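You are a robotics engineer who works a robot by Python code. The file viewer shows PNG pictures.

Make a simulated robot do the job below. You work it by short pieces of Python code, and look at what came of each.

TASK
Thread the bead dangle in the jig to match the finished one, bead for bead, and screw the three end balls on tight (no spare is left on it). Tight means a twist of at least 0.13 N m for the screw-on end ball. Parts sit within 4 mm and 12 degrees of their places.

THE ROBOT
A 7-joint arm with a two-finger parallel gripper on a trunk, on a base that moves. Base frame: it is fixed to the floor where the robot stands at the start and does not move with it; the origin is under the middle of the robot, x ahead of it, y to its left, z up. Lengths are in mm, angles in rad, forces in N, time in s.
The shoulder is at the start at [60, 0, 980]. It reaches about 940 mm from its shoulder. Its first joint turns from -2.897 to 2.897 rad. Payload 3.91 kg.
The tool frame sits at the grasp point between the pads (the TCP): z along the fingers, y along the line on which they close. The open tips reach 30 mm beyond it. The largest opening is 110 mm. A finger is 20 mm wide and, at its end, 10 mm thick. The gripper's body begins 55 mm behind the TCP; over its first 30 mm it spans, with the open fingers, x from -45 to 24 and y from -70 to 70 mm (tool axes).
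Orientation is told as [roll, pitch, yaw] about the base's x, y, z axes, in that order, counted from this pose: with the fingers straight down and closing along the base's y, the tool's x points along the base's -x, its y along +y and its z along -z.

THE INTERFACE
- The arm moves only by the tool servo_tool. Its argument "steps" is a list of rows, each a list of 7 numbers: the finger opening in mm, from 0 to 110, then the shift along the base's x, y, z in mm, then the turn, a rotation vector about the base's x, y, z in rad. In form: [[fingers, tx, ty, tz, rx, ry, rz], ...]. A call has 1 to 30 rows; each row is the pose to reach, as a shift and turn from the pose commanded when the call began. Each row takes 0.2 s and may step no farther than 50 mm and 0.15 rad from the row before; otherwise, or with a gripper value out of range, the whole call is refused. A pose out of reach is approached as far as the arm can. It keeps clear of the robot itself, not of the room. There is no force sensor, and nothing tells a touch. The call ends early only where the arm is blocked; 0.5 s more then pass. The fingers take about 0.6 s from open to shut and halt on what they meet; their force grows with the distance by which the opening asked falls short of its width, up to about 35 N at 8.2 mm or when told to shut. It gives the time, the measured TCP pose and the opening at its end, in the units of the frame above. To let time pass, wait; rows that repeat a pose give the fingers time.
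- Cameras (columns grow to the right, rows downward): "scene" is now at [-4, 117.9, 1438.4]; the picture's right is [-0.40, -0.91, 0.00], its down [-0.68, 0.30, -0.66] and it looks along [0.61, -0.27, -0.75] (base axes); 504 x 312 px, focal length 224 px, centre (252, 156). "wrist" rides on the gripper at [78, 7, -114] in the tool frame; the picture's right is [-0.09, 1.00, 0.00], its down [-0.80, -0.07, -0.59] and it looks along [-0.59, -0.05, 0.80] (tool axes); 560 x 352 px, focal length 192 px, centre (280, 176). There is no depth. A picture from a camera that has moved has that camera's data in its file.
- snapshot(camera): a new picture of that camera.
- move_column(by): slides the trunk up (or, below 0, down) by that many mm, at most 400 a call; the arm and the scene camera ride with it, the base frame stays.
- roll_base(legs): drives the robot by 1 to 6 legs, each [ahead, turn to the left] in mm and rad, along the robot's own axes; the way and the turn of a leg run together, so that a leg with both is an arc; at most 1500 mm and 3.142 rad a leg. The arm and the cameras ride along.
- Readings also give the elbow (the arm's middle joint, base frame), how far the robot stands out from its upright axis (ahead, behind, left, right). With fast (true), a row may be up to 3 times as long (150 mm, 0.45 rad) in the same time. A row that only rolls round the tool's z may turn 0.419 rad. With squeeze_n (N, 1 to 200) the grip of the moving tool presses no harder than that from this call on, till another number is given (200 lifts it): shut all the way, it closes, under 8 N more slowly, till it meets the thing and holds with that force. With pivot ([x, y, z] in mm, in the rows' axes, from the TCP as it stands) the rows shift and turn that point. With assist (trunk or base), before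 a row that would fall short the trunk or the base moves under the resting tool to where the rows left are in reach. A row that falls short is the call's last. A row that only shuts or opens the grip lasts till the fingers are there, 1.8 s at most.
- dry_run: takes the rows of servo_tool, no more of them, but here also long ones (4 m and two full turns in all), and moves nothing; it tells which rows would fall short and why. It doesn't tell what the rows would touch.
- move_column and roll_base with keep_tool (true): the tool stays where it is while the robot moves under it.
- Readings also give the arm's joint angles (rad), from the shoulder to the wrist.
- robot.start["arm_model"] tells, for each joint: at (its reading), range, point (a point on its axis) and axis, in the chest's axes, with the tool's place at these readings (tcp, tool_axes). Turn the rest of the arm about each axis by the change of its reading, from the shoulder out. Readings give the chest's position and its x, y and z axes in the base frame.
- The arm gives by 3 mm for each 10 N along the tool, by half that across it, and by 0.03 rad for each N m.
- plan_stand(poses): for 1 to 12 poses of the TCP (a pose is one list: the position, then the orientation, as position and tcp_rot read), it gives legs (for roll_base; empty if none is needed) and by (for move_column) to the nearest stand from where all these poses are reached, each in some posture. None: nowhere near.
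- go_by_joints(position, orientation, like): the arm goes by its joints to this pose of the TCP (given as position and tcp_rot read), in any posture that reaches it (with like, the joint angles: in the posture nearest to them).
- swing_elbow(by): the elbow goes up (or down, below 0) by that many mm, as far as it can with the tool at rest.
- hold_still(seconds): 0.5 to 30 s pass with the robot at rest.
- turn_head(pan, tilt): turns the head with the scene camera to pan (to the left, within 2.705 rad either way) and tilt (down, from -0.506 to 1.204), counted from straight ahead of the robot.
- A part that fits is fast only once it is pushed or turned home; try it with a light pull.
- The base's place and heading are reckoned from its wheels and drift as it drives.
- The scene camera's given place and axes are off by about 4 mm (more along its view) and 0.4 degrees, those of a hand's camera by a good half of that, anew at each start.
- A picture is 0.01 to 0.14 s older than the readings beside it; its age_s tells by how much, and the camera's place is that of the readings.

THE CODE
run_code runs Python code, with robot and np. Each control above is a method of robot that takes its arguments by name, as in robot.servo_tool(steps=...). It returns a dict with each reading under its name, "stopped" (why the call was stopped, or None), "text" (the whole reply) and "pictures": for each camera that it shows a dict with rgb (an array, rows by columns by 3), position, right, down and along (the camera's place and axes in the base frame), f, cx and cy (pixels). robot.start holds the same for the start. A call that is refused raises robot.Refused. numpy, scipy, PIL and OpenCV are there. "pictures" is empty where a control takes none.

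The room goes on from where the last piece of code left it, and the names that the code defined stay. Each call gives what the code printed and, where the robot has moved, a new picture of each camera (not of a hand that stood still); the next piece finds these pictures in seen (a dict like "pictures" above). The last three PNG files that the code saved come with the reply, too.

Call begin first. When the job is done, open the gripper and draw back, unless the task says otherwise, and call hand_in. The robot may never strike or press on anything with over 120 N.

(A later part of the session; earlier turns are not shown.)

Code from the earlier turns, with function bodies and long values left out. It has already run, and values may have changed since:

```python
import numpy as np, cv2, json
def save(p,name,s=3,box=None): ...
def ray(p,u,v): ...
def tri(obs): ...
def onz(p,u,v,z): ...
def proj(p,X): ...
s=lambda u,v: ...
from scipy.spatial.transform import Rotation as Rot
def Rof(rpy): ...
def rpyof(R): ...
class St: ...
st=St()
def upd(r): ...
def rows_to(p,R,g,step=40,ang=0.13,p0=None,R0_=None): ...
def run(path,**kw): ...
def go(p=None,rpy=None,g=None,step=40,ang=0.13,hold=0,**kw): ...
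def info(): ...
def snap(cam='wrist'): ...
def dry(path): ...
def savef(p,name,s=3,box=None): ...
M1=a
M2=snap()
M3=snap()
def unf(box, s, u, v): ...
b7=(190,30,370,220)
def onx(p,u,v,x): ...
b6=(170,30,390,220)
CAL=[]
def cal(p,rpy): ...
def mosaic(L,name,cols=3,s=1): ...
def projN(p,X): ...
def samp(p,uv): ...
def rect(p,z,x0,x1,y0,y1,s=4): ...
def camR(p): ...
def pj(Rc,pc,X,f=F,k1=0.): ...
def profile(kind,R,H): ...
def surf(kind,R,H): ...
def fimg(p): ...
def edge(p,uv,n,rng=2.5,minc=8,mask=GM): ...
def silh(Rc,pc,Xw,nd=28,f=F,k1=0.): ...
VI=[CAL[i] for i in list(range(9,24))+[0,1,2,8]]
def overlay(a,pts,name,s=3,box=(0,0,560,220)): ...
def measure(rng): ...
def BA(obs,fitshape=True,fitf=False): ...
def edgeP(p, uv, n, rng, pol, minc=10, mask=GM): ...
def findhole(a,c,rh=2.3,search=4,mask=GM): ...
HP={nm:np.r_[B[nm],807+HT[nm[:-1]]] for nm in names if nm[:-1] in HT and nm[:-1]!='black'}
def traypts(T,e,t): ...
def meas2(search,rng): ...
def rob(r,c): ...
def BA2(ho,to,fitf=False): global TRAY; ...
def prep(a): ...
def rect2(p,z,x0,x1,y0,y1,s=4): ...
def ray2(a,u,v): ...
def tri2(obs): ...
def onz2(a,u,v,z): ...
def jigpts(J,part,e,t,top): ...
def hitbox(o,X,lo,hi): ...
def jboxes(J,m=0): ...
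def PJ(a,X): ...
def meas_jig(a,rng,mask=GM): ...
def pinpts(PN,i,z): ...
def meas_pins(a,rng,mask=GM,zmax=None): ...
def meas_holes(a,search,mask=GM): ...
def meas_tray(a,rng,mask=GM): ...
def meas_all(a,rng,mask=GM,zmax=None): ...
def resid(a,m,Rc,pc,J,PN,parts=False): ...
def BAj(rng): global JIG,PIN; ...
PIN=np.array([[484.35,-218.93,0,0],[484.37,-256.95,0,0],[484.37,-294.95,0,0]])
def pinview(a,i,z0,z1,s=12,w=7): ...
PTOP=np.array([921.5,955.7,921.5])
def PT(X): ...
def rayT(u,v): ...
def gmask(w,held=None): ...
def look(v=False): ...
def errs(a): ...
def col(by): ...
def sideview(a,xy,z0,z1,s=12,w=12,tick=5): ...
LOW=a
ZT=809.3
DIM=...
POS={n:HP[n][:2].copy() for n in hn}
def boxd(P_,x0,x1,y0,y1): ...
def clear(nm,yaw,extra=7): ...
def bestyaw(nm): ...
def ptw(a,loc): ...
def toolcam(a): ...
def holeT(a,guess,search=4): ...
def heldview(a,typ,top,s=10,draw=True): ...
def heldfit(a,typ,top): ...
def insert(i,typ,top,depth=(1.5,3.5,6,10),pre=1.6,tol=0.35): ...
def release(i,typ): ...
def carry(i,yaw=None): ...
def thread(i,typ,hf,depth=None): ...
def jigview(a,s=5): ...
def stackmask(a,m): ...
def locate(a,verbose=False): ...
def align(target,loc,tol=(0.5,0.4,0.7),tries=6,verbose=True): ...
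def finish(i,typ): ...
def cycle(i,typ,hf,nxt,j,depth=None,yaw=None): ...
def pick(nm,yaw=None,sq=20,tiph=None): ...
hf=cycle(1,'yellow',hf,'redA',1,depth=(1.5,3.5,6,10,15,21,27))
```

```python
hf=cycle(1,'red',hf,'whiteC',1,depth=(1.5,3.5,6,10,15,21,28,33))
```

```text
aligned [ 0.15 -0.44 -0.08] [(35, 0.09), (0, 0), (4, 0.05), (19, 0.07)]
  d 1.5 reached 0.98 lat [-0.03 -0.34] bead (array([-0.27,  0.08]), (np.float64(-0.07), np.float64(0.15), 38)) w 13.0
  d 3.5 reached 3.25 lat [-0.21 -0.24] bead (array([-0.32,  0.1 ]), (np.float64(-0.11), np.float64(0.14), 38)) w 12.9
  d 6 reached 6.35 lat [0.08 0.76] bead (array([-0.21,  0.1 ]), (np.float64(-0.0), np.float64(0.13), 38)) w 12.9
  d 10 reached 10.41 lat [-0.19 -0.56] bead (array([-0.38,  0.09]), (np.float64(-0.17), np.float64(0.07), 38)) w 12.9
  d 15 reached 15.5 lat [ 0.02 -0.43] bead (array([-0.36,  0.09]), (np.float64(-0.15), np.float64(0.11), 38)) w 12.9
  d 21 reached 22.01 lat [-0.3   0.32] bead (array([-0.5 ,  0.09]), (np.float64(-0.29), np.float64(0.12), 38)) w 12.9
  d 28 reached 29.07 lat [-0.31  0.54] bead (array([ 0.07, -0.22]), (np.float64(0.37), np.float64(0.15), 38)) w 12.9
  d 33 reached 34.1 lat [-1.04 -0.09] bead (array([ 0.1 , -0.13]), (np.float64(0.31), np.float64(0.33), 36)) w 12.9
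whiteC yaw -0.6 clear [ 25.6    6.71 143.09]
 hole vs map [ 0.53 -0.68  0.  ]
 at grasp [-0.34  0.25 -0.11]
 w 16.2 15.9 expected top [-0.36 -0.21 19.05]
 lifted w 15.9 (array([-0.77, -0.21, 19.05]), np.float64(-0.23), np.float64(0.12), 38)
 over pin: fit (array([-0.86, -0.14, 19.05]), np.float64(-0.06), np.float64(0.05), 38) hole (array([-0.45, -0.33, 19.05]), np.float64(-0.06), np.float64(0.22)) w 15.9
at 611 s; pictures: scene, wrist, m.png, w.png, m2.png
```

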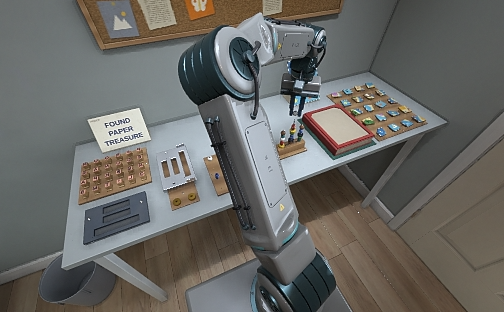

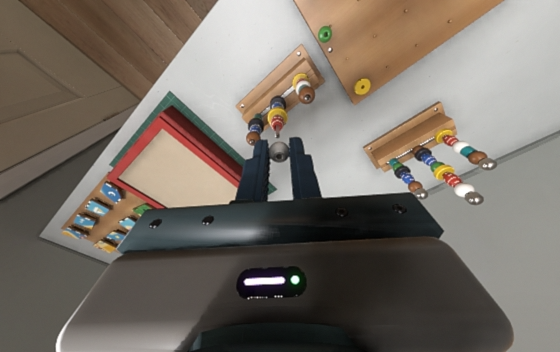

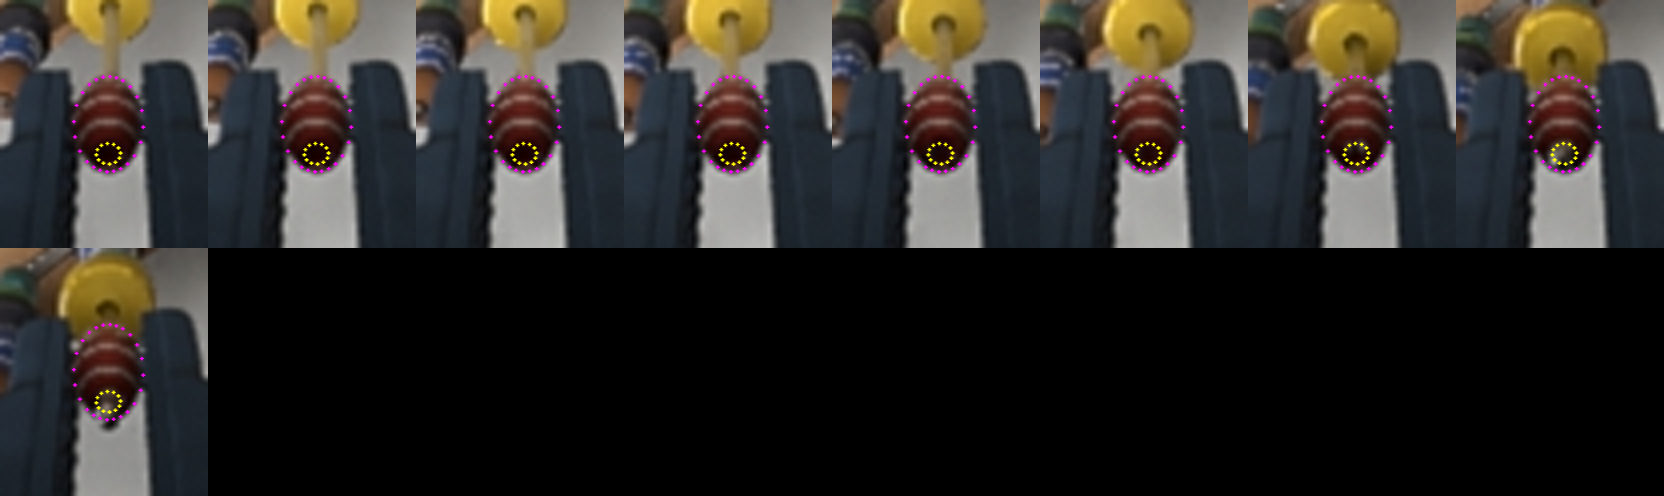

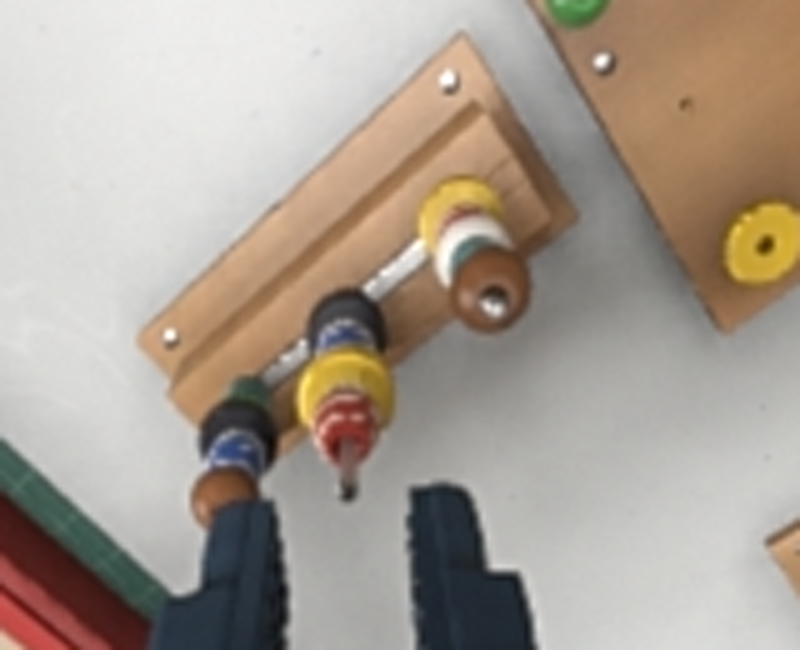

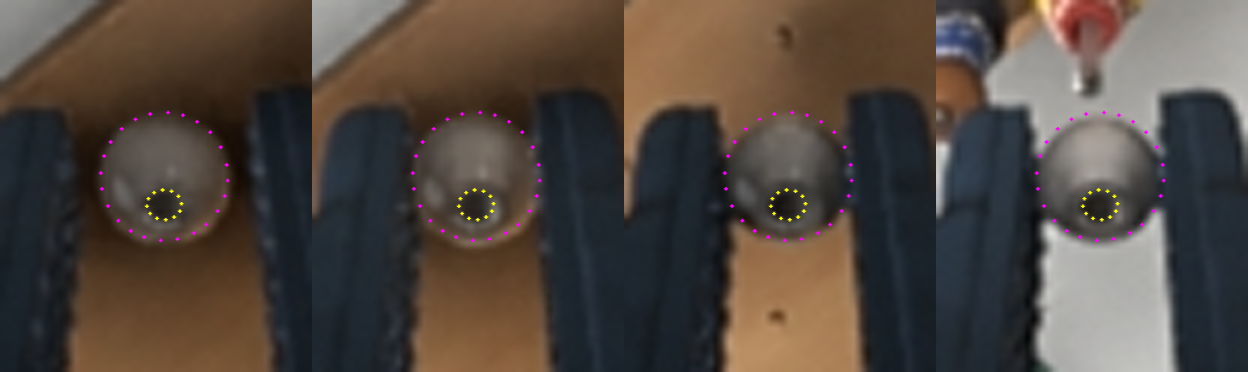

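```python
hf=cycle(1,'white',hf,None,1,depth=(1.5,3.5,6,10,15,18.5))
if st.held is None:
    go([430,-257,1010],[0,-0.45,0],g=110,squeeze_n=20)
    go([440,-257,950],[0,-0.65,0],step=20,hold=3); a=look(True); SV=a
    savef(a,'w2.png',7,(190,30,370,220))
```

```text
aligned [ 0.19 -0.25 -0.21] [(36, 0.09), (0, 0), (4, 0.02), (20, 0.07)]
  d 1.5 reached 1.55 lat [ 0.2 -0.2] bead (array([-0.17, -0.12]), (np.float64(-0.03), np.float64(0.06), 37)) w 15.9
  d 3.5 reached 2.87 lat [ 1.04 -1.5 ] bead (array([-0.16, -0.06]), (np.float64(-0.01), np.float64(0.07), 38)) w 15.9
  d 6 reached 4.93 lat [1.12 0.13] bead (array([-0.23, -0.11]), (np.float64(-0.07), np.float64(0.09), 38)) w 15.9
  d 10 reached 8.56 lat [1.02 0.07] bead (array([-0.25, -0.14]), (np.float64(-0.1), np.float64(0.1), 37)) w 15.9
  d 15 reached 14.0 lat [-0.07  0.32] bead (array([-0.22, -0.11]), (np.float64(-0.06), np.float64(0.1), 37)) w 15.9
  d 18.5 reached 18.16 lat [0.27 0.45] bead (array([-0.26, -0.12]), (np.float64(-0.1), np.float64(0.1), 38)) w 15.9
cmd [ 440. -257.  950.] vis-cmd [0.89 0.69 0.72] rot [-1.92  4.39  1.77] [(43, 0.1), (0, 0), (4, 0.03), (31, 0.13)]
at 625 s; pictures: scene, wrist, m.png, w.png, w2.png
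```

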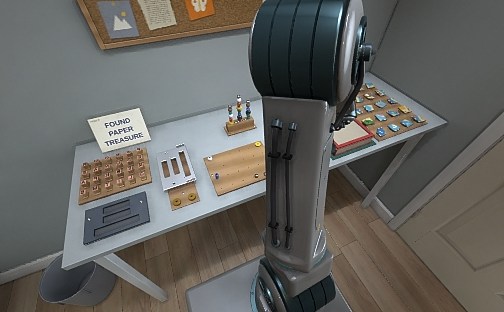

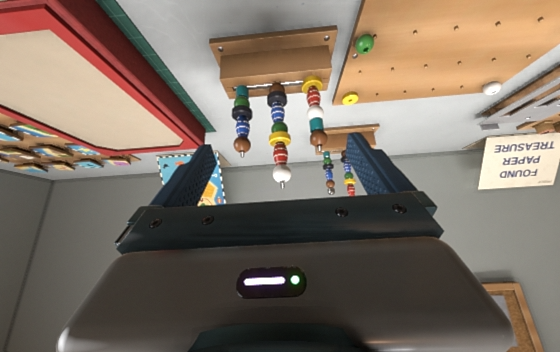

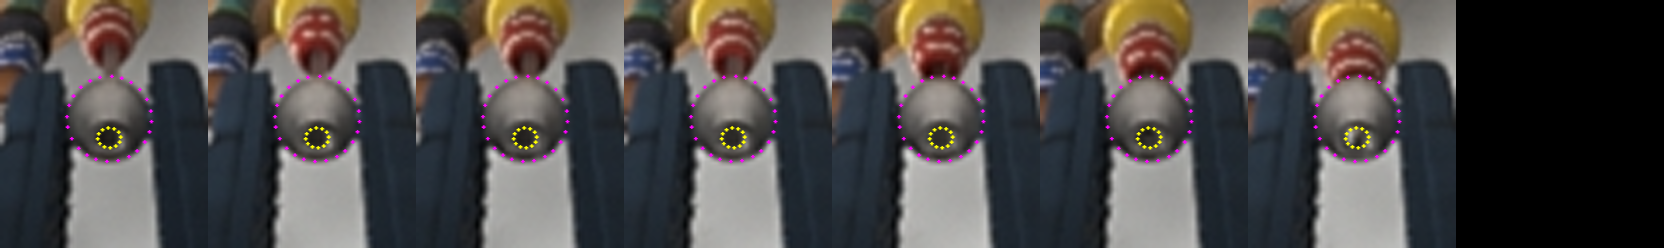

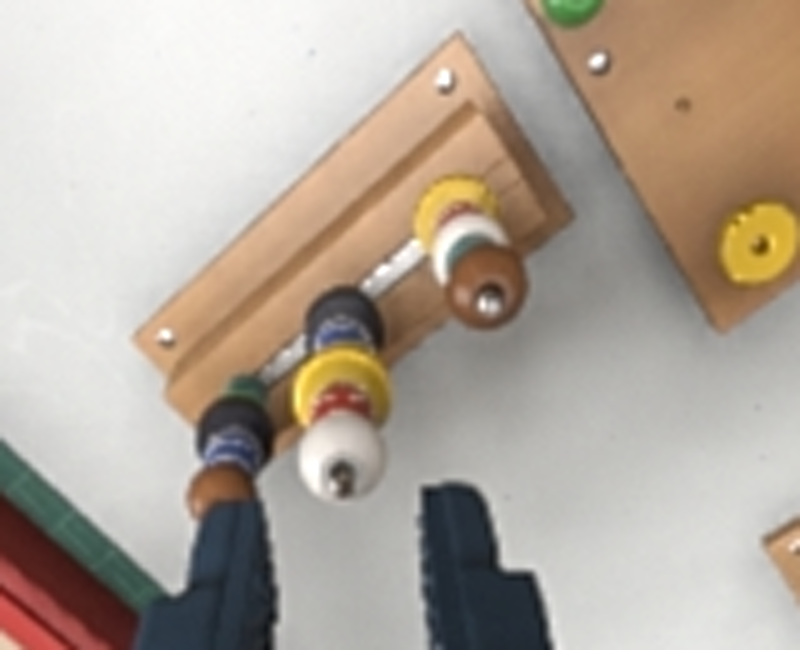

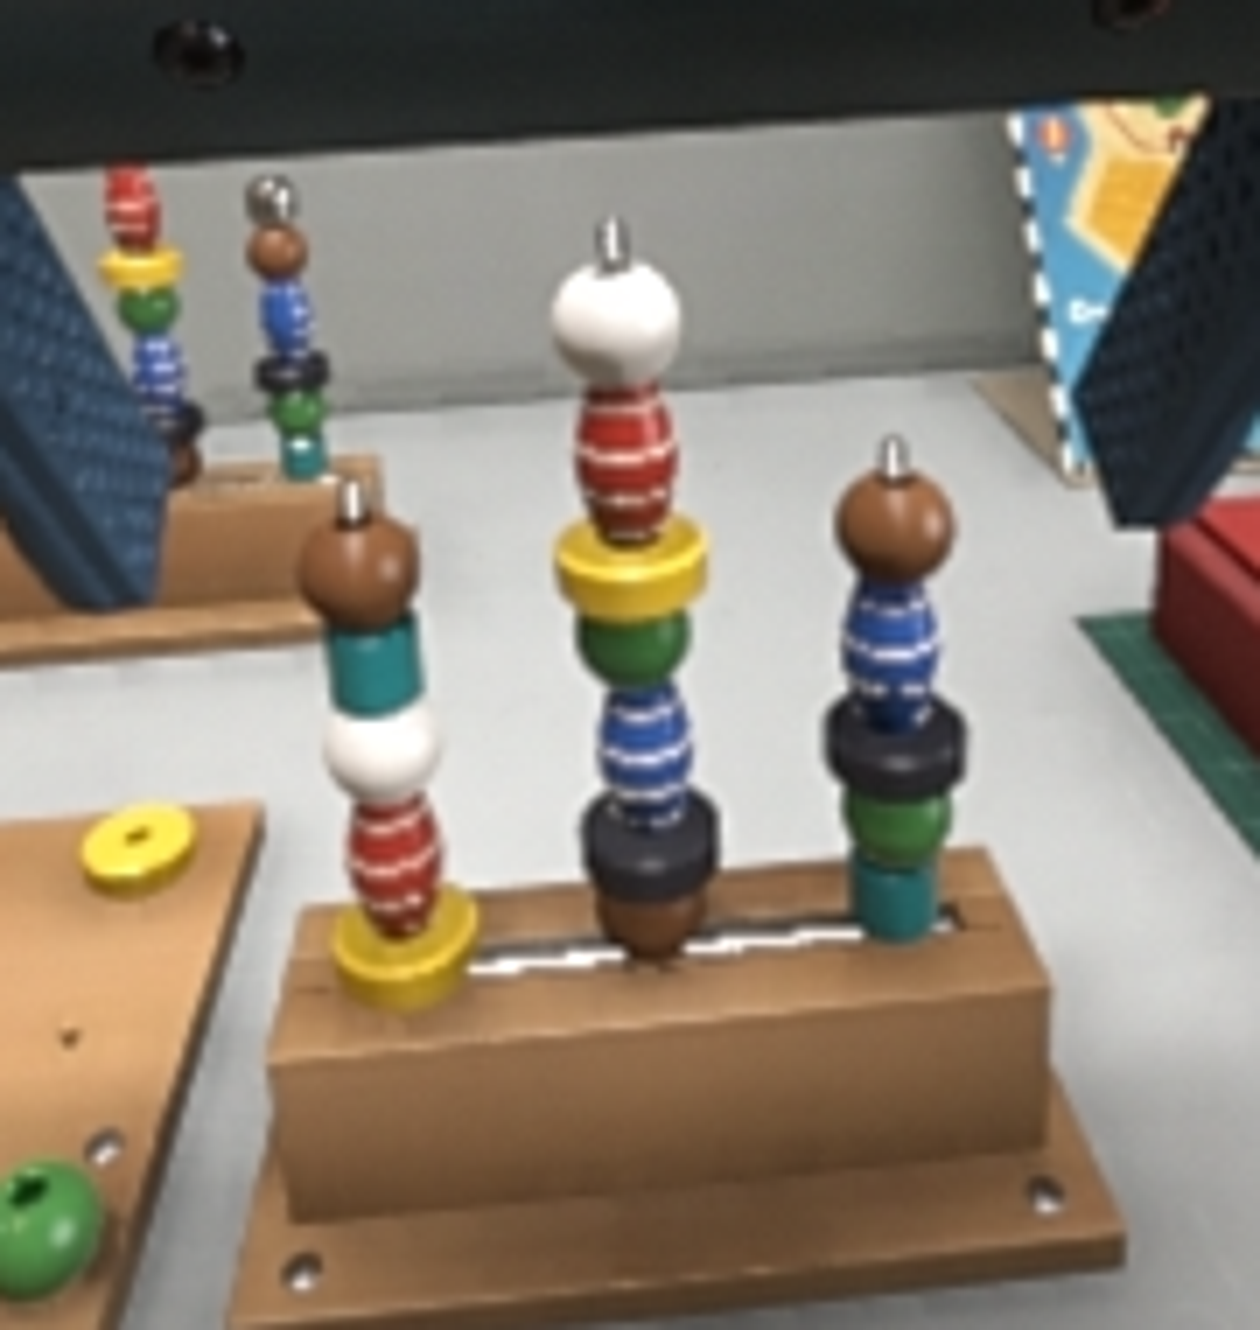

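```python
for x in (M1,M2,M3): prep(x)
print(tri2([(M1,*unf(b6,6,860,370)),(M2,*unf(b7,7,902,476)),(M3,*unf(b7,7,902,229))]))
print(tri2([(M1,*unf(b6,6,496,398)),(M2,*unf(b7,7,346,520)),(M3,*unf(b7,7,333,268))]))
ims=[sideview(M2,(682.6,-171),890,935),sideview(M3,(682.6,-171),890,935),sideview(M2,(682.6,-133),925,970),sideview(SV,PIN[2],890,935),sideview(SV,PIN[1],925,970)]
mosaic(ims,'m.png',5)
```

```text
(array([ 684.76, -170.5 ,  907.74]), array([0.54, 0.25, 0.51]))
(array([684.49, -94.17, 907.82]), array([0.36, 0.47, 0.12]))
at 625 s; pictures: m.png
```

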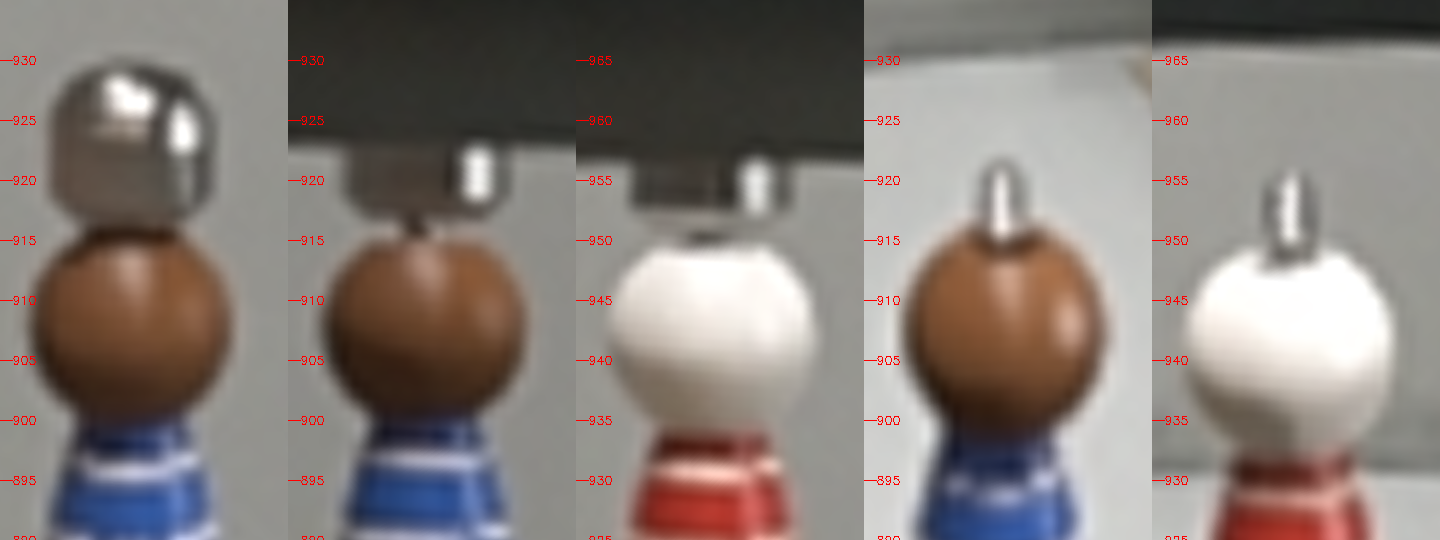

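```python
DIM['ball']=(14,13)
def profile(kind,R,H,_old=profile):
    if kind!='cap': return _old(kind,R,H)
    t=np.linspace(0,np.pi/2,20); z=np.r_[0,0.3,1.2,H-R+R*np.sin(t)]; r=np.r_[R-1.2,R-0.5,R,R*np.cos(t)]; return r,z
VV=[a for a in VI+[LOW]]
for nm in ('ballA','ballB','ballC'):
    c=np.r_[POS[nm],ZT]; L=surf('cap',7,13)
    for rng in (2.5,2,1.5,1.2):
        A=[];E=[]
        for a in VV:
            k,uv,n=silh(a['Rc'],a['pc'],L+c,32); q,ok,g=edge(a,uv,n,rng,10)
            if ok.sum()<22: continue
            Jm=np.stack([((PJ(a,L[k]+c+d)-uv)*n).sum(1) for d in np.eye(3)]+[np.ones(len(k))],1); A.append(Jm[ok]); E.append(((q-uv)*n).sum(1)[ok])
        A=np.vstack(A);E=np.concatenate(E); w=np.ones(len(E))
        for it in range(8): s=np.linalg.lstsq(A*w[:,None],E*w,rcond=None)[0]; w=1/np.sqrt(1+((A@s-E)/0.3)**2)
        c=c+s[:3]
    print(nm,c,s[3],len(E),np.median(abs(A@s-E))); POS[nm]=c[:2]; print(bestyaw(nm),clear(nm,bestyaw(nm)))
ims=[]
for a in (CAL[20],LOW):
    uv=PJ(a,np.r_[POS['ballB'],815]); u,v=int(uv[0]),int(uv[1]); v=max(v,30)
    ims.append(overlay(a,[(silh(a['Rc'],a['pc'],L+np.r_[POS[nm],ZT])[1],(255,0,255)) for nm in ('ballA','ballB','ballC')],None,8,(u-75,v-30,u+75,v+40)))
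save(np.vstack(ims),'m.png',1)
```

```text
ballA [413.67 -85.32 810.72] -0.03918537354158991 449 0.1313100652887694
-1.7999999999999998 [16.42  3.74 64.67]
ballB [ 407.89 -117.97  810.71] -0.041444618141538235 392 0.14186930164220626
-0.04999999999999827 [ 4.4   2.17 34.04]
ballC [ 416.71 -154.71  810.61] -0.08260874881260066 355 0.1632859222361877
-0.5999999999999988 [11.42  4.82 38.59]
at 625 s; pictures: m.png
```

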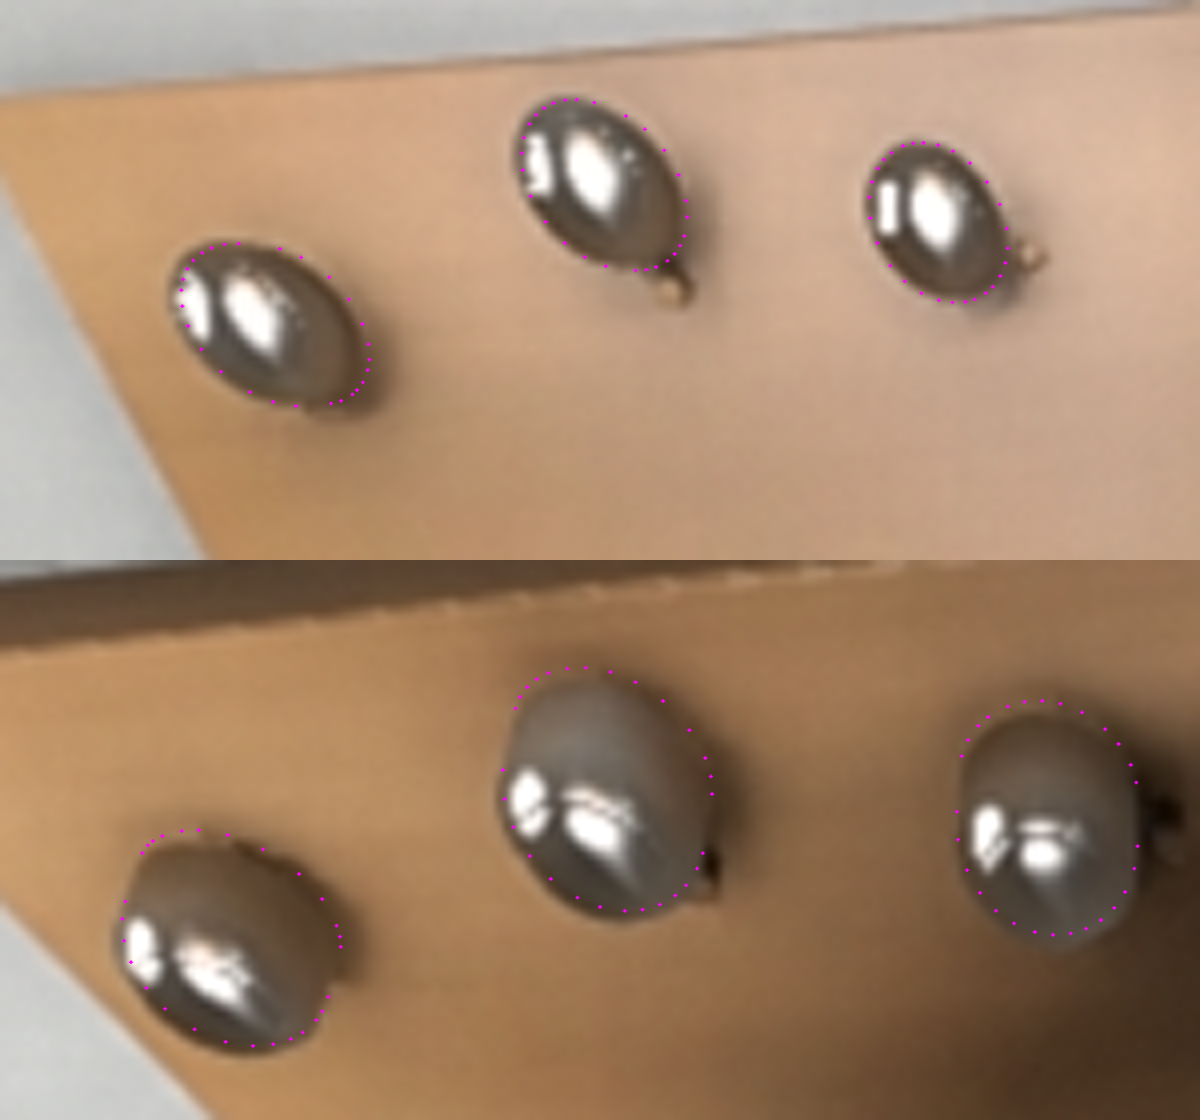

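```python
DIM['ball']=(14,13.2)
for nm in ('ballA','ballB','ballC'): HP[nm]=np.r_[POS[nm],823.7]
go([430,-257,1015],[0,-0.45,0],step=25)
top=pick('ballC',yaw=-0.7,tiph=2.2)
hf,hh=carry(2)
mosaic([heldview(x,'ball',top,7) for x in st.pk],'m2.png',4)
print(st.last['text'])
```

```text
ballC yaw -0.7 clear [13.43  4.8  39.61]
 at grasp [-0.57  0.2  -0.56]
 w 13.4 12.8 expected top [ 0.6   0.02 18.19]
 lifted w 12.8 (array([ 0.87, -0.05, 18.19]), np.float64(-0.24), np.float64(0.06), 38)
 over pin: fit (array([ 0.89,  0.05, 18.19]), np.float64(-0.24), np.float64(0.05), 38) hole None w 12.8
time: 642.6
position: [485.0, -296.1, 968.8]
tcp_rot: [0.003, 0.002, -0.603]
gripper_width: 12.8
joint angles: [-0.093, 0.646, -1.033, 1.642, 0.588, 1.201, -0.473]
elbow: [307.6, -9.5, 1269.2]
joints allow a turn about the tool's z of: [3.84, -2.967]
trunk travel left (down, up): [-425.0, 185.0]
robot x, y, heading: [-0.1, -0.3, 0.0]
stands out: [538.0, 250.0, 258.0, 356.0]
chest position: [-0.9, -1.0, 980.1]
chest axes: [[1.0, 0.0, 0.0], [0.0, 1.0, -0.0001], [0.0, 0.0001, 1.0]]
head pan, tilt: [-0.417, 0.843]
at 643 s; pictures: scene, wrist, m2.png
```

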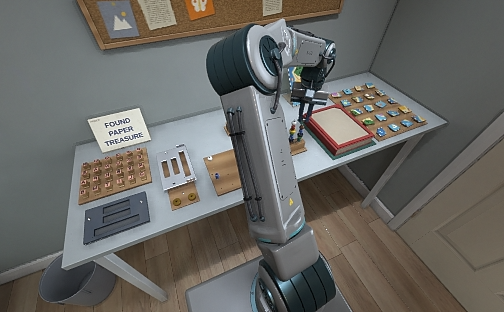

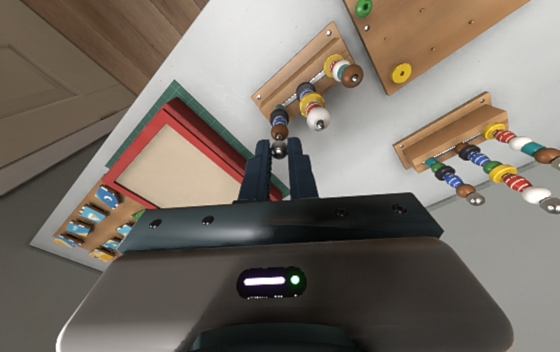

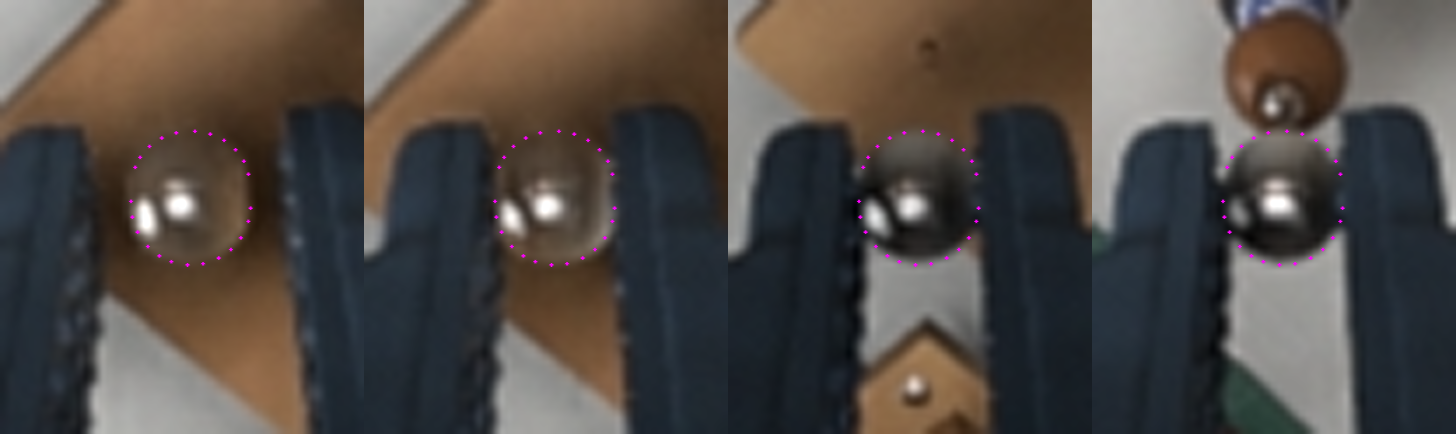

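```python
st.yaw=-0.6; st.top=np.array([0.75,-0.03,top[2]]); st.bias=np.zeros(2)
def cmdxy(i,yaw): return PIN[i,:2]-(Rof([0,0,yaw])@[st.top[0],st.top[1],0])[:2]+st.bias
def turn(i,yaw,z=None,g=None,ang=0.13,hold=2,**kw):
    z=st.p[2] if z is None else z; g=st.g if g is None else g
    n=max(1,int(np.ceil(abs(yaw-st.yaw)/ang))); y0=st.yaw; z0=st.p[2]; off=st.p[:2]-cmdxy(i,y0)
    path=[(np.r_[cmdxy(i,y)+off*max(0,1-3*(k+1)/n),z0+(z-z0)*(k+1)/n],Rof([0,0,y]),g) for k in range(n) for y in [y0+(yaw-y0)*(k+1)/n]]
    path+=[path[-1]]*hold; m=int(2.7/ang)
    for k in range(0,len(path),min(m,30)):
        r=run(path[k:k+min(m,30)],**kw)
        if r.get('stopped'):
            st.yaw=y0+((rpyof(st.R)[2]-y0+ (np.pi if yaw<y0 else -np.pi)+np.pi)%(2*np.pi)-np.pi-(np.pi if yaw<y0 else -np.pi)); return r
    st.yaw=yaw; return r
def rep(i,tag=''):
    a=look(); b=ptw(a,st.top); rv=Rot.from_matrix(a['VR']@st.R.T).as_rotvec()*1000; hf=heldfit(a,'ball',st.top) if st.w<14.5 else None
    a['lag']=rv[2]; a['balltop']=b; a['lat']=b[:2]-PIN[i,:2]; a['dz']=a['Vp'][2]-st.p[2]; a['hf']=hf; a['yaw']=st.yaw
    print(tag,'yaw %.2f cmdz %.1f dz %.2f balltop %.2f'%(st.yaw,st.p[2],a['dz'],b[2]),'lat',a['lat'],'rot',np.round(rv,1),'ball',None if hf is None else hf[0][:2],'w',st.w,'J7',st.last['joint angles'][6],[x[0] for x in a['q']])
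    return a
turn(2,1.6); FREE=[rep(2)]
for y in np.arange(1.0,-3.81,-0.6): turn(2,y); FREE.append(rep(2))
mosaic([x['rgb'][20:200,160:400] for x in FREE],'m.png',5,1.4)
```

```text
yaw 1.60 cmdz 966.9 dz 0.40 balltop 949.10 lat [ 1.02 -1.39] rot [-0.1  1.1  0.8] ball [0.96 0.06] w 12.8 J7 -2.426 [28, 0, 0, 5]
 yaw 1.00 cmdz 966.9 dz 0.26 balltop 948.96 lat [ 1.7 -1.5] rot [ 0.7 -0.1 -0.4] ball [0.93 0.13] w 12.8 J7 -1.873 [33, 0, 2, 14]
 yaw 0.40 cmdz 966.9 dz 1.06 balltop 949.76 lat [ 0.57 -1.5 ] rot [-1.5 -0.7  2.3] ball [0.91 0.11] w 12.8 J7 -1.342 [31, 0, 8, 53]
 yaw -0.20 cmdz 966.9 dz 0.21 balltop 948.91 lat [1.43 0.56] rot [-3.  -1.4 -1.2] ball [0.9  0.05] w 12.8 J7 -0.812 [22, 0, 4, 24]
 yaw -0.80 cmdz 966.9 dz 1.51 balltop 950.21 lat [ 1.37 -1.4 ] rot [-2.9  1.1  1.3] ball [0.89 0.  ] w 12.8 J7 -0.3 [26, 0, 2, 8]
 yaw -1.40 cmdz 966.9 dz 1.76 balltop 950.46 lat [ 0.58 -0.49] rot [-1.8  2.7  1.9] ball [1.05 0.06] w 12.8 J7 0.225 [38, 0, 0, 0]
 yaw -2.00 cmdz 966.9 dz 0.11 balltop 948.81 lat [ 0.74 -1.15] rot [-2.4  3.7  0.2] ball [1.02 0.01] w 12.8 J7 0.756 [24, 0, 0, 5]
 yaw -2.60 cmdz 966.9 dz 0.40 balltop 949.09 lat [ 0.29 -1.62] rot [-1.5  3.2  2.3] ball [0.78 0.21] w 12.8 J7 1.286 [15, 0, 2, 20]
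 yaw -3.20 cmdz 966.9 dz -0.17 balltop 948.53 lat [-0.31  0.  ] rot [0.3 2.  1.5] ball [ 0.73 -0.04] w 12.8 J7 1.836 [31, 0, 6, 47]
 yaw -3.80 cmdz 966.9 dz 0.66 balltop 949.36 lat [ 0.13 -1.16] rot [ 0.2  0.3 -2.6] ball [0.99 0.12] w 12.8 J7 2.393 [29, 0, 4, 13]
at 660 s; pictures: scene, wrist, m.png
```

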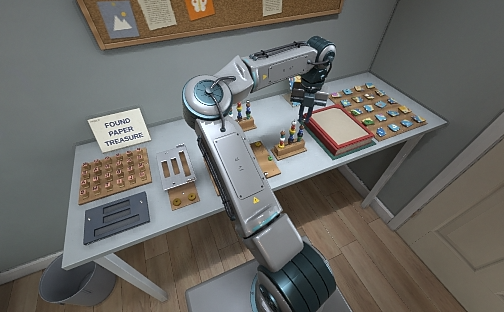

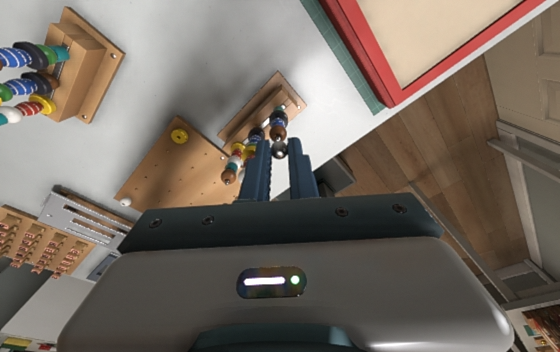

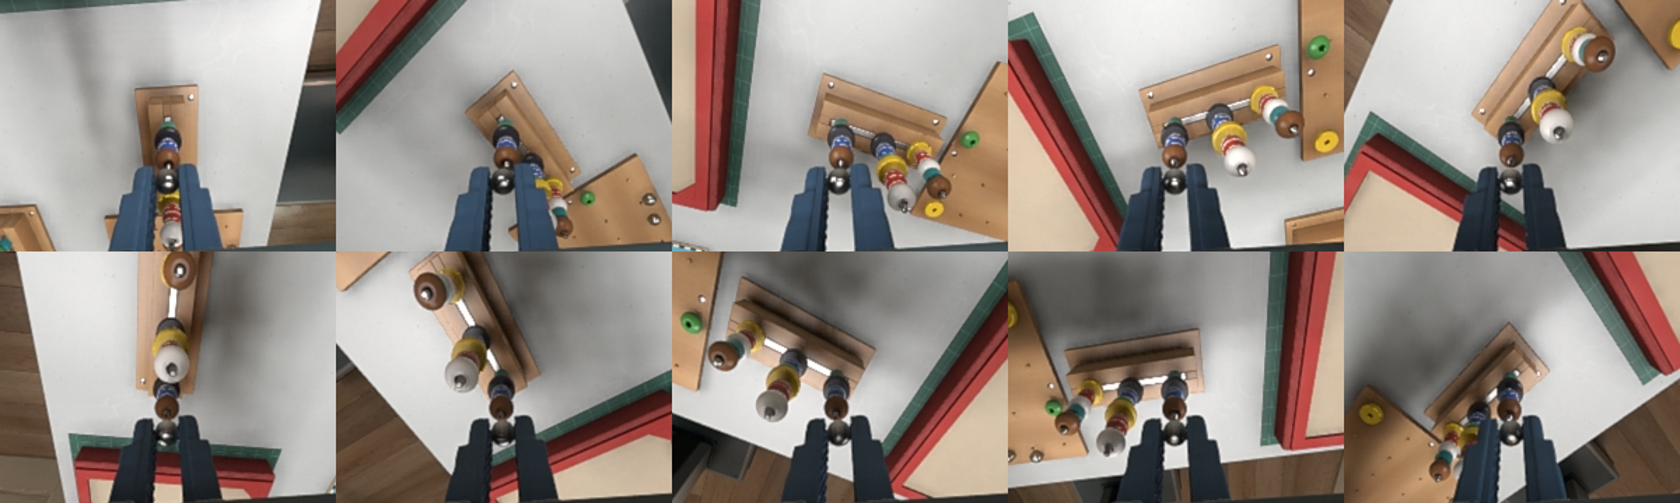

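```python
st.bias=np.array([-0.7,0.9]); st.top[0]=0.85
def seat(i,depth=(1.0,2.2,3.4)):
    bot=st.top+[0,0,13.2]
    a=look(); e=ptw(a,bot)-np.r_[PIN[i,:2],PTOP[i]+2.5]; go(st.p-e*[0.6,0.6,1],step=6,hold=2)
    a,et=align(np.r_[PIN[i,:2],PTOP[i]+1.6],bot,tol=(.3,.3,0.8),tries=14,verbose=False); print('aligned',et,a['tries'],'bias',st.p[:2]-cmdxy(i,st.yaw)+st.bias)
    pics=[rep(i)]; st.dz0=0.5*(pics[0]['dz']+0.5)
    for d in depth:
        e=pics[-1]['lat']; corr=np.clip(0.5*e,-.5,.5) if np.linalg.norm(e)>0.5 else 0*e
        go([*(st.p[:2]-corr),PTOP[i]-d+bot[2]-st.dz0],hold=2); pics.append(rep(i,'d%.1f'%d))
    return pics
turn(2,1.75,ang=0.14)
pics=seat(2)
mosaic([heldview(x,'ball',st.top,7) for x in pics],'m.png',4)
```

```text
aligned [0.28 0.15 0.06] 5 bias [-1.35  0.68]
 yaw 1.75 cmdz 953.6 dz 0.83 balltop 936.24 lat [-0.07 -0.27] rot [-1.7  1.4 -2.3] ball [ 0.91 -0.07] w 12.8 J7 -2.564 [27, 0, 0, 5]
d1.0 yaw 1.75 cmdz 951.2 dz 1.18 balltop 934.22 lat [-0.21 -0.46] rot [-1.7  1.6 -1.6] ball [ 0.85 -0.12] w 12.8 J7 -2.566 [27, 0, 0, 5]
d2.2 yaw 1.75 cmdz 950.0 dz 2.31 balltop 934.14 lat [-0.29 -0.62] rot [-1.7  0.3 -1.5] ball [ 0.86 -0.14] w 12.8 J7 -2.566 [27, 0, 0, 5]
d3.4 yaw 1.75 cmdz 948.8 dz 3.48 balltop 934.11 lat [-0.27 -0.64] rot [-1.8  0.  -1.5] ball [ 0.85 -0.14] w 12.8 J7 -2.567 [27, 0, 0, 5]
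at 676 s; pictures: scene, wrist, m.png
```

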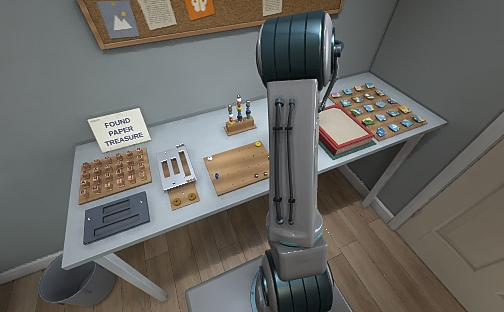

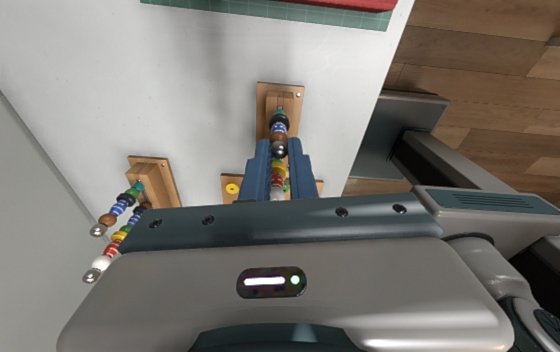

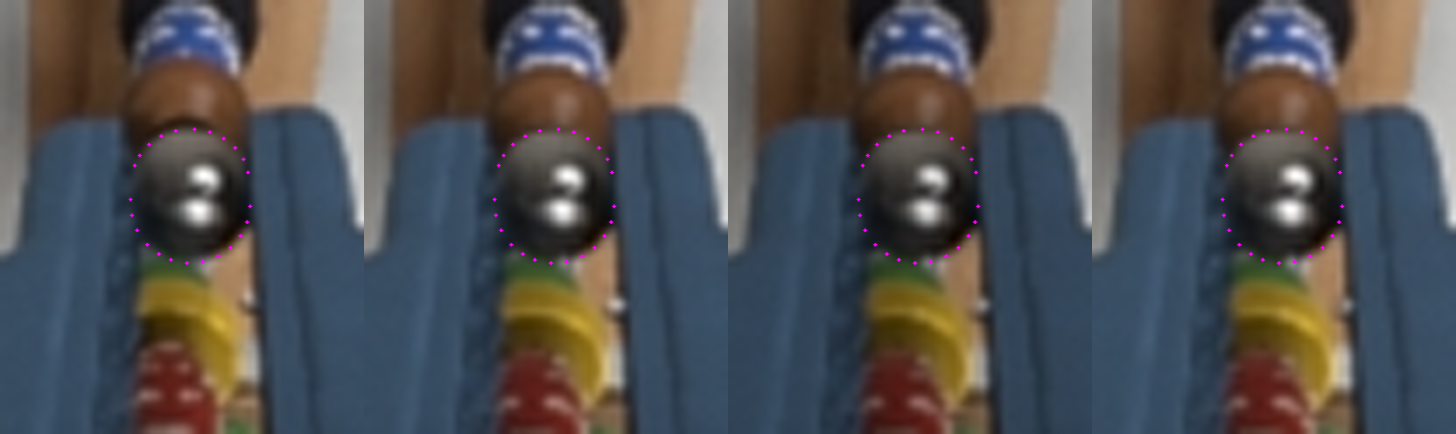

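```python
st.bias=np.array([-0.9,0.9])
def screw(i,yaws,pre=1.5):
    out=[]
    for y in yaws:
        a=st.lastrep; z=a['Vp'][2]-0.6-pre
        turn(i,y,z=z); st.lastrep=rep(i); out.append(st.lastrep)
        if np.linalg.norm(st.lastrep['lat'])>2.5 or st.last.get('stopped'): print('check'); break
    return out
st.lastrep=pics[-1]
o=screw(2,[1.2,0.6,0.0,-0.6])
mosaic([heldview(x,'ball',st.top,7) for x in o],'m.png',4)
```

```text
yaw 1.20 cmdz 950.2 dz 2.02 balltop 934.04 lat [-0.43 -1.04] rot [-2.1 -1.5 -2.7] ball [0.89 0.02] w 12.8 J7 -2.063 [35, 0, 2, 8]
 yaw 0.60 cmdz 950.1 dz 1.52 balltop 933.46 lat [-0.6  -0.41] rot [-3.4 -0.  -2.7] ball [0.89 0.08] w 12.8 J7 -1.532 [29, 0, 4, 36]
 yaw 0.00 cmdz 949.6 dz 2.17 balltop 933.53 lat [-0.52  0.27] rot [-3.7 -0.1 -2.2] ball [0.91 0.07] w 12.8 J7 -1.007 [33, 0, 6, 31]
 yaw -0.60 cmdz 949.6 dz 1.90 balltop 933.33 lat [0.04 0.19] rot [-4.1  0.6 -0.5] ball [0.91 0.02] w 12.8 J7 -0.496 [22, 0, 2, 15]
at 682 s; pictures: scene, wrist, m.png
```

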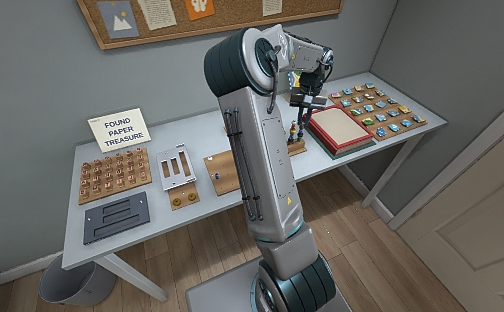

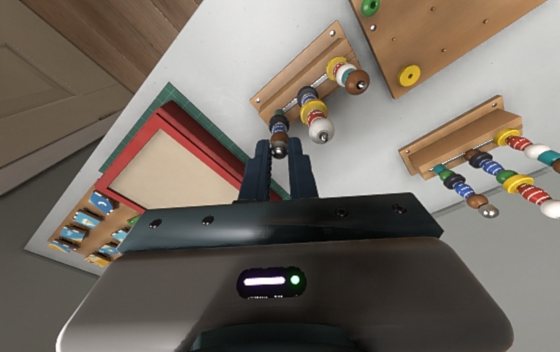

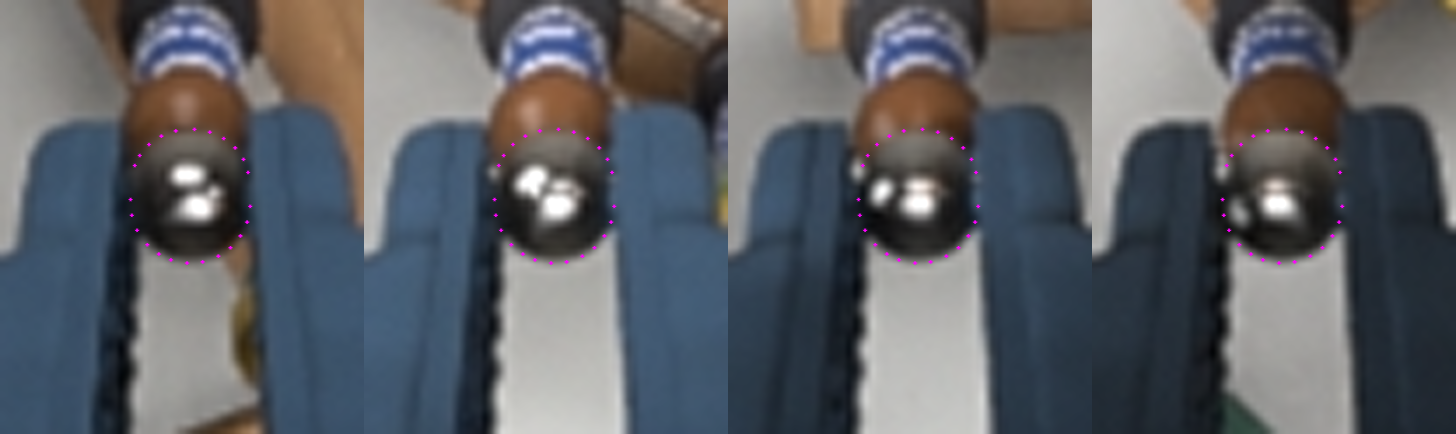

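```python
o=screw(2,[-1.2,-1.8,-2.4,-3.0,-3.5,-4.0],pre=1.2)
mosaic([heldview(x,'ball',st.top,5) for x in o],'m.png',6)
```

```text
yaw -1.20 cmdz 949.7 dz 1.35 balltop 932.88 lat [-0.1  -0.14] rot [-1.9  0.4 -2.7] ball [ 0.93 -0.08] w 12.8 J7 0.03 [29, 0, 0, 1]
 yaw -1.80 cmdz 949.3 dz 1.39 balltop 932.48 lat [ 0.17 -0.02] rot [-0.9  1.7 -0.7] ball [ 0.95 -0.01] w 12.8 J7 0.56 [21, 0, 0, 1]
 yaw -2.40 cmdz 948.9 dz 2.44 balltop 933.11 lat [-0.24 -0.04] rot [-0.8  0.3 -5.1] ball [1.02 0.14] w 12.8 J7 1.093 [12, 0, 2, 16]
 yaw -3.00 cmdz 949.5 dz 1.57 balltop 932.89 lat [-0.58 -0.49] rot [ 1.3 -4.7 -0.6] ball [ 1.06 -0.05] w 12.8 J7 1.634 [26, 0, 4, 32]
 yaw -3.50 cmdz 949.3 dz 1.33 balltop 932.41 lat [ 0.23 -0.51] rot [ 1.9  1.1 -3.6] ball [ 0.93 -0.05] w 12.8 J7 2.107 [30, 0, 6, 26]
 yaw -4.00 cmdz 948.8 dz 2.14 balltop 932.75 lat [ 0.04 -0.15] rot [-1.9  1.  -6.7] ball [ 0.88 -0.07] w 12.8 J7 2.573 [33, 0, 2, 6]
at 691 s; pictures: scene, wrist, m.png
```

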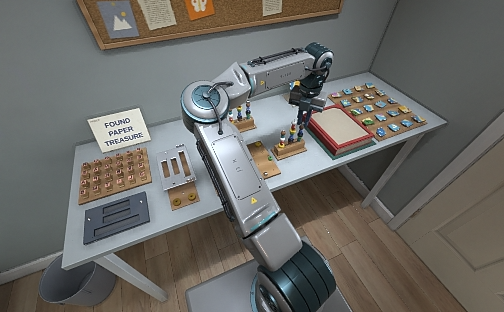

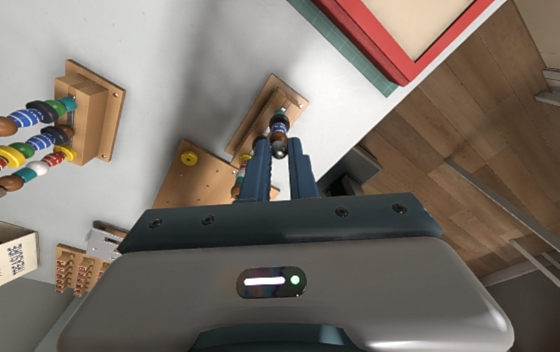

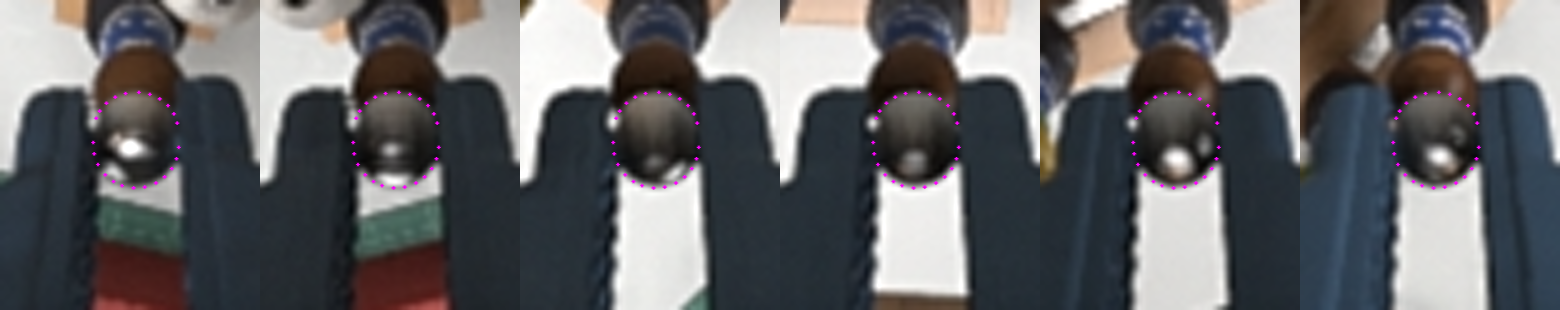

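```python
def ballz(a,i,z0):
    # fit the free ball's top height on pin i
    c=np.r_[PIN[i,:2],z0-13.2]; L=surf('cap',7,13.2)
    for rng in (2.5,1.5):
        k,uv,n=silh(a['Rc'],a['pc'],L+c,72); sel=(L[k,2]>6)&(a['mask'][np.clip(uv[:,1].astype(int),0,351),np.clip(uv[:,0].astype(int),0,559)]>=0); k,uv,n=k[sel],uv[sel],n[sel]
        q,ok,g=edge(a,uv,n,rng,10,None); e=((q-uv)*n).sum(1)[ok]; Jz=((PJ(a,L[k]+c+[0,0,1])-uv)*n).sum(1)[ok]; w=np.ones(len(e))
        for it in range(6): s=(w*Jz*e).sum()/(w*Jz*Jz).sum(); w=1/(1+((Jz*s-e)/.3)**2)
        c[2]+=s
    return c[2]+13.2
def letgo(i,up=18):
    a=st.lastrep; st.btop=a['balltop'][2]
    go([st.p[0],st.p[1],a['Vp'][2]-0.6],hold=1)
    go(g=20,hold=3); st.held=None
    go(st.p+[0,0,up],step=7,hold=1)
def regrip(i,yaw=1.75,sq=20):
    st.top=np.array([0,0,18.2]); turn(i,yaw,ang=0.145)
    go([*cmdxy(i,yaw),st.btop+18.2-0.6],step=6,hold=2)
    a,et=align(np.r_[PIN[i,:2],st.btop],st.top,tol=(.4,.4,.6),tries=10,verbose=False); print('regrip err',et,a['tries'])
    go(g=0,hold=3,squeeze_n=7); go(g=0,hold=2,squeeze_n=sq); st.held='ball'
    a=look(); t=a['VR'].T@(np.r_[PIN[i,:2],st.btop]-a['Vp']); hf=heldfit(a,'ball',[t[0],0,t[2]]); print(' ball in hand',t,hf)
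    st.top=np.array([t[0],0,t[2]]); st.lastrep=rep(i,'gripped')
letgo(2); a=look(); save(heldview(a,'ball',st.top,7,False),'w.png',1)
regrip(2)
o=screw(2,[1.0,0.2,-0.6,-1.4,-2.2,-3.1,-4.0],pre=0.8)
mosaic([heldview(x,'ball',st.top,4) for x in o],'m.png',7)
```

```text
regrip err [0.36 0.22 0.25] 0
 ball in hand [-0.42 -0.09 17.92] (array([-0.17, -0.07, 17.92]), np.float64(-0.17), np.float64(0.08), 37)
gripped yaw 1.75 cmdz 950.4 dz 0.32 balltop 932.76 lat [-0.1  -0.02] rot [ 4.9  2.2 -2. ] ball [-0.19 -0.11] w 12.9 J7 -2.562 [27, 0, 0, 5]
 yaw 1.00 cmdz 949.3 dz 1.35 balltop 932.70 lat [-0.16 -0.36] rot [ 1.1 -2.4 -4.7] ball [-0.15  0.06] w 12.8 J7 -1.892 [34, 0, 2, 10]
 yaw 0.20 cmdz 949.2 dz 1.52 balltop 932.82 lat [-0.78 -0.52] rot [ 0.5 -2.8 -0.9] ball [-0.14 -0.01] w 12.8 J7 -1.19 [32, 0, 6, 56]
 yaw -0.60 cmdz 949.3 dz 1.88 balltop 933.30 lat [0.16 0.68] rot [-1.7  1.6 -0. ] ball [-0.1  -0.01] w 12.8 J7 -0.499 [22, 0, 2, 15]
 yaw -1.40 cmdz 949.8 dz 0.44 balltop 932.34 lat [-0.16 -0.2 ] rot [ 2.9  0.1 -5.3] ball [-0.09 -0.02] w 12.8 J7 0.208 [34, 0, 0, 0]
 yaw -2.20 cmdz 948.9 dz 1.60 balltop 932.54 lat [-0.92  0.1 ] rot [-2.  -3.5 -5.3] ball [-0.08  0.12] w 12.8 J7 0.906 [16, 0, 2, 9]
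 yaw -3.10 cmdz 949.1 dz 0.74 balltop 931.88 lat [-0.91  0.13] rot [ 1.5 -0.1 -3. ] ball [ 0.   -0.06] w 12.8 J7 1.726 [31, 0, 6, 37]
 yaw -4.00 cmdz 948.4 dz 1.84 balltop 932.32 lat [-0.93 -0.44] rot [-1.4 -2.   0.9] ball [-0.12 -0.01] w 12.8 J7 2.566 [32, 0, 2, 5]
at 720 s; pictures: scene, wrist, w.png, m.png
```

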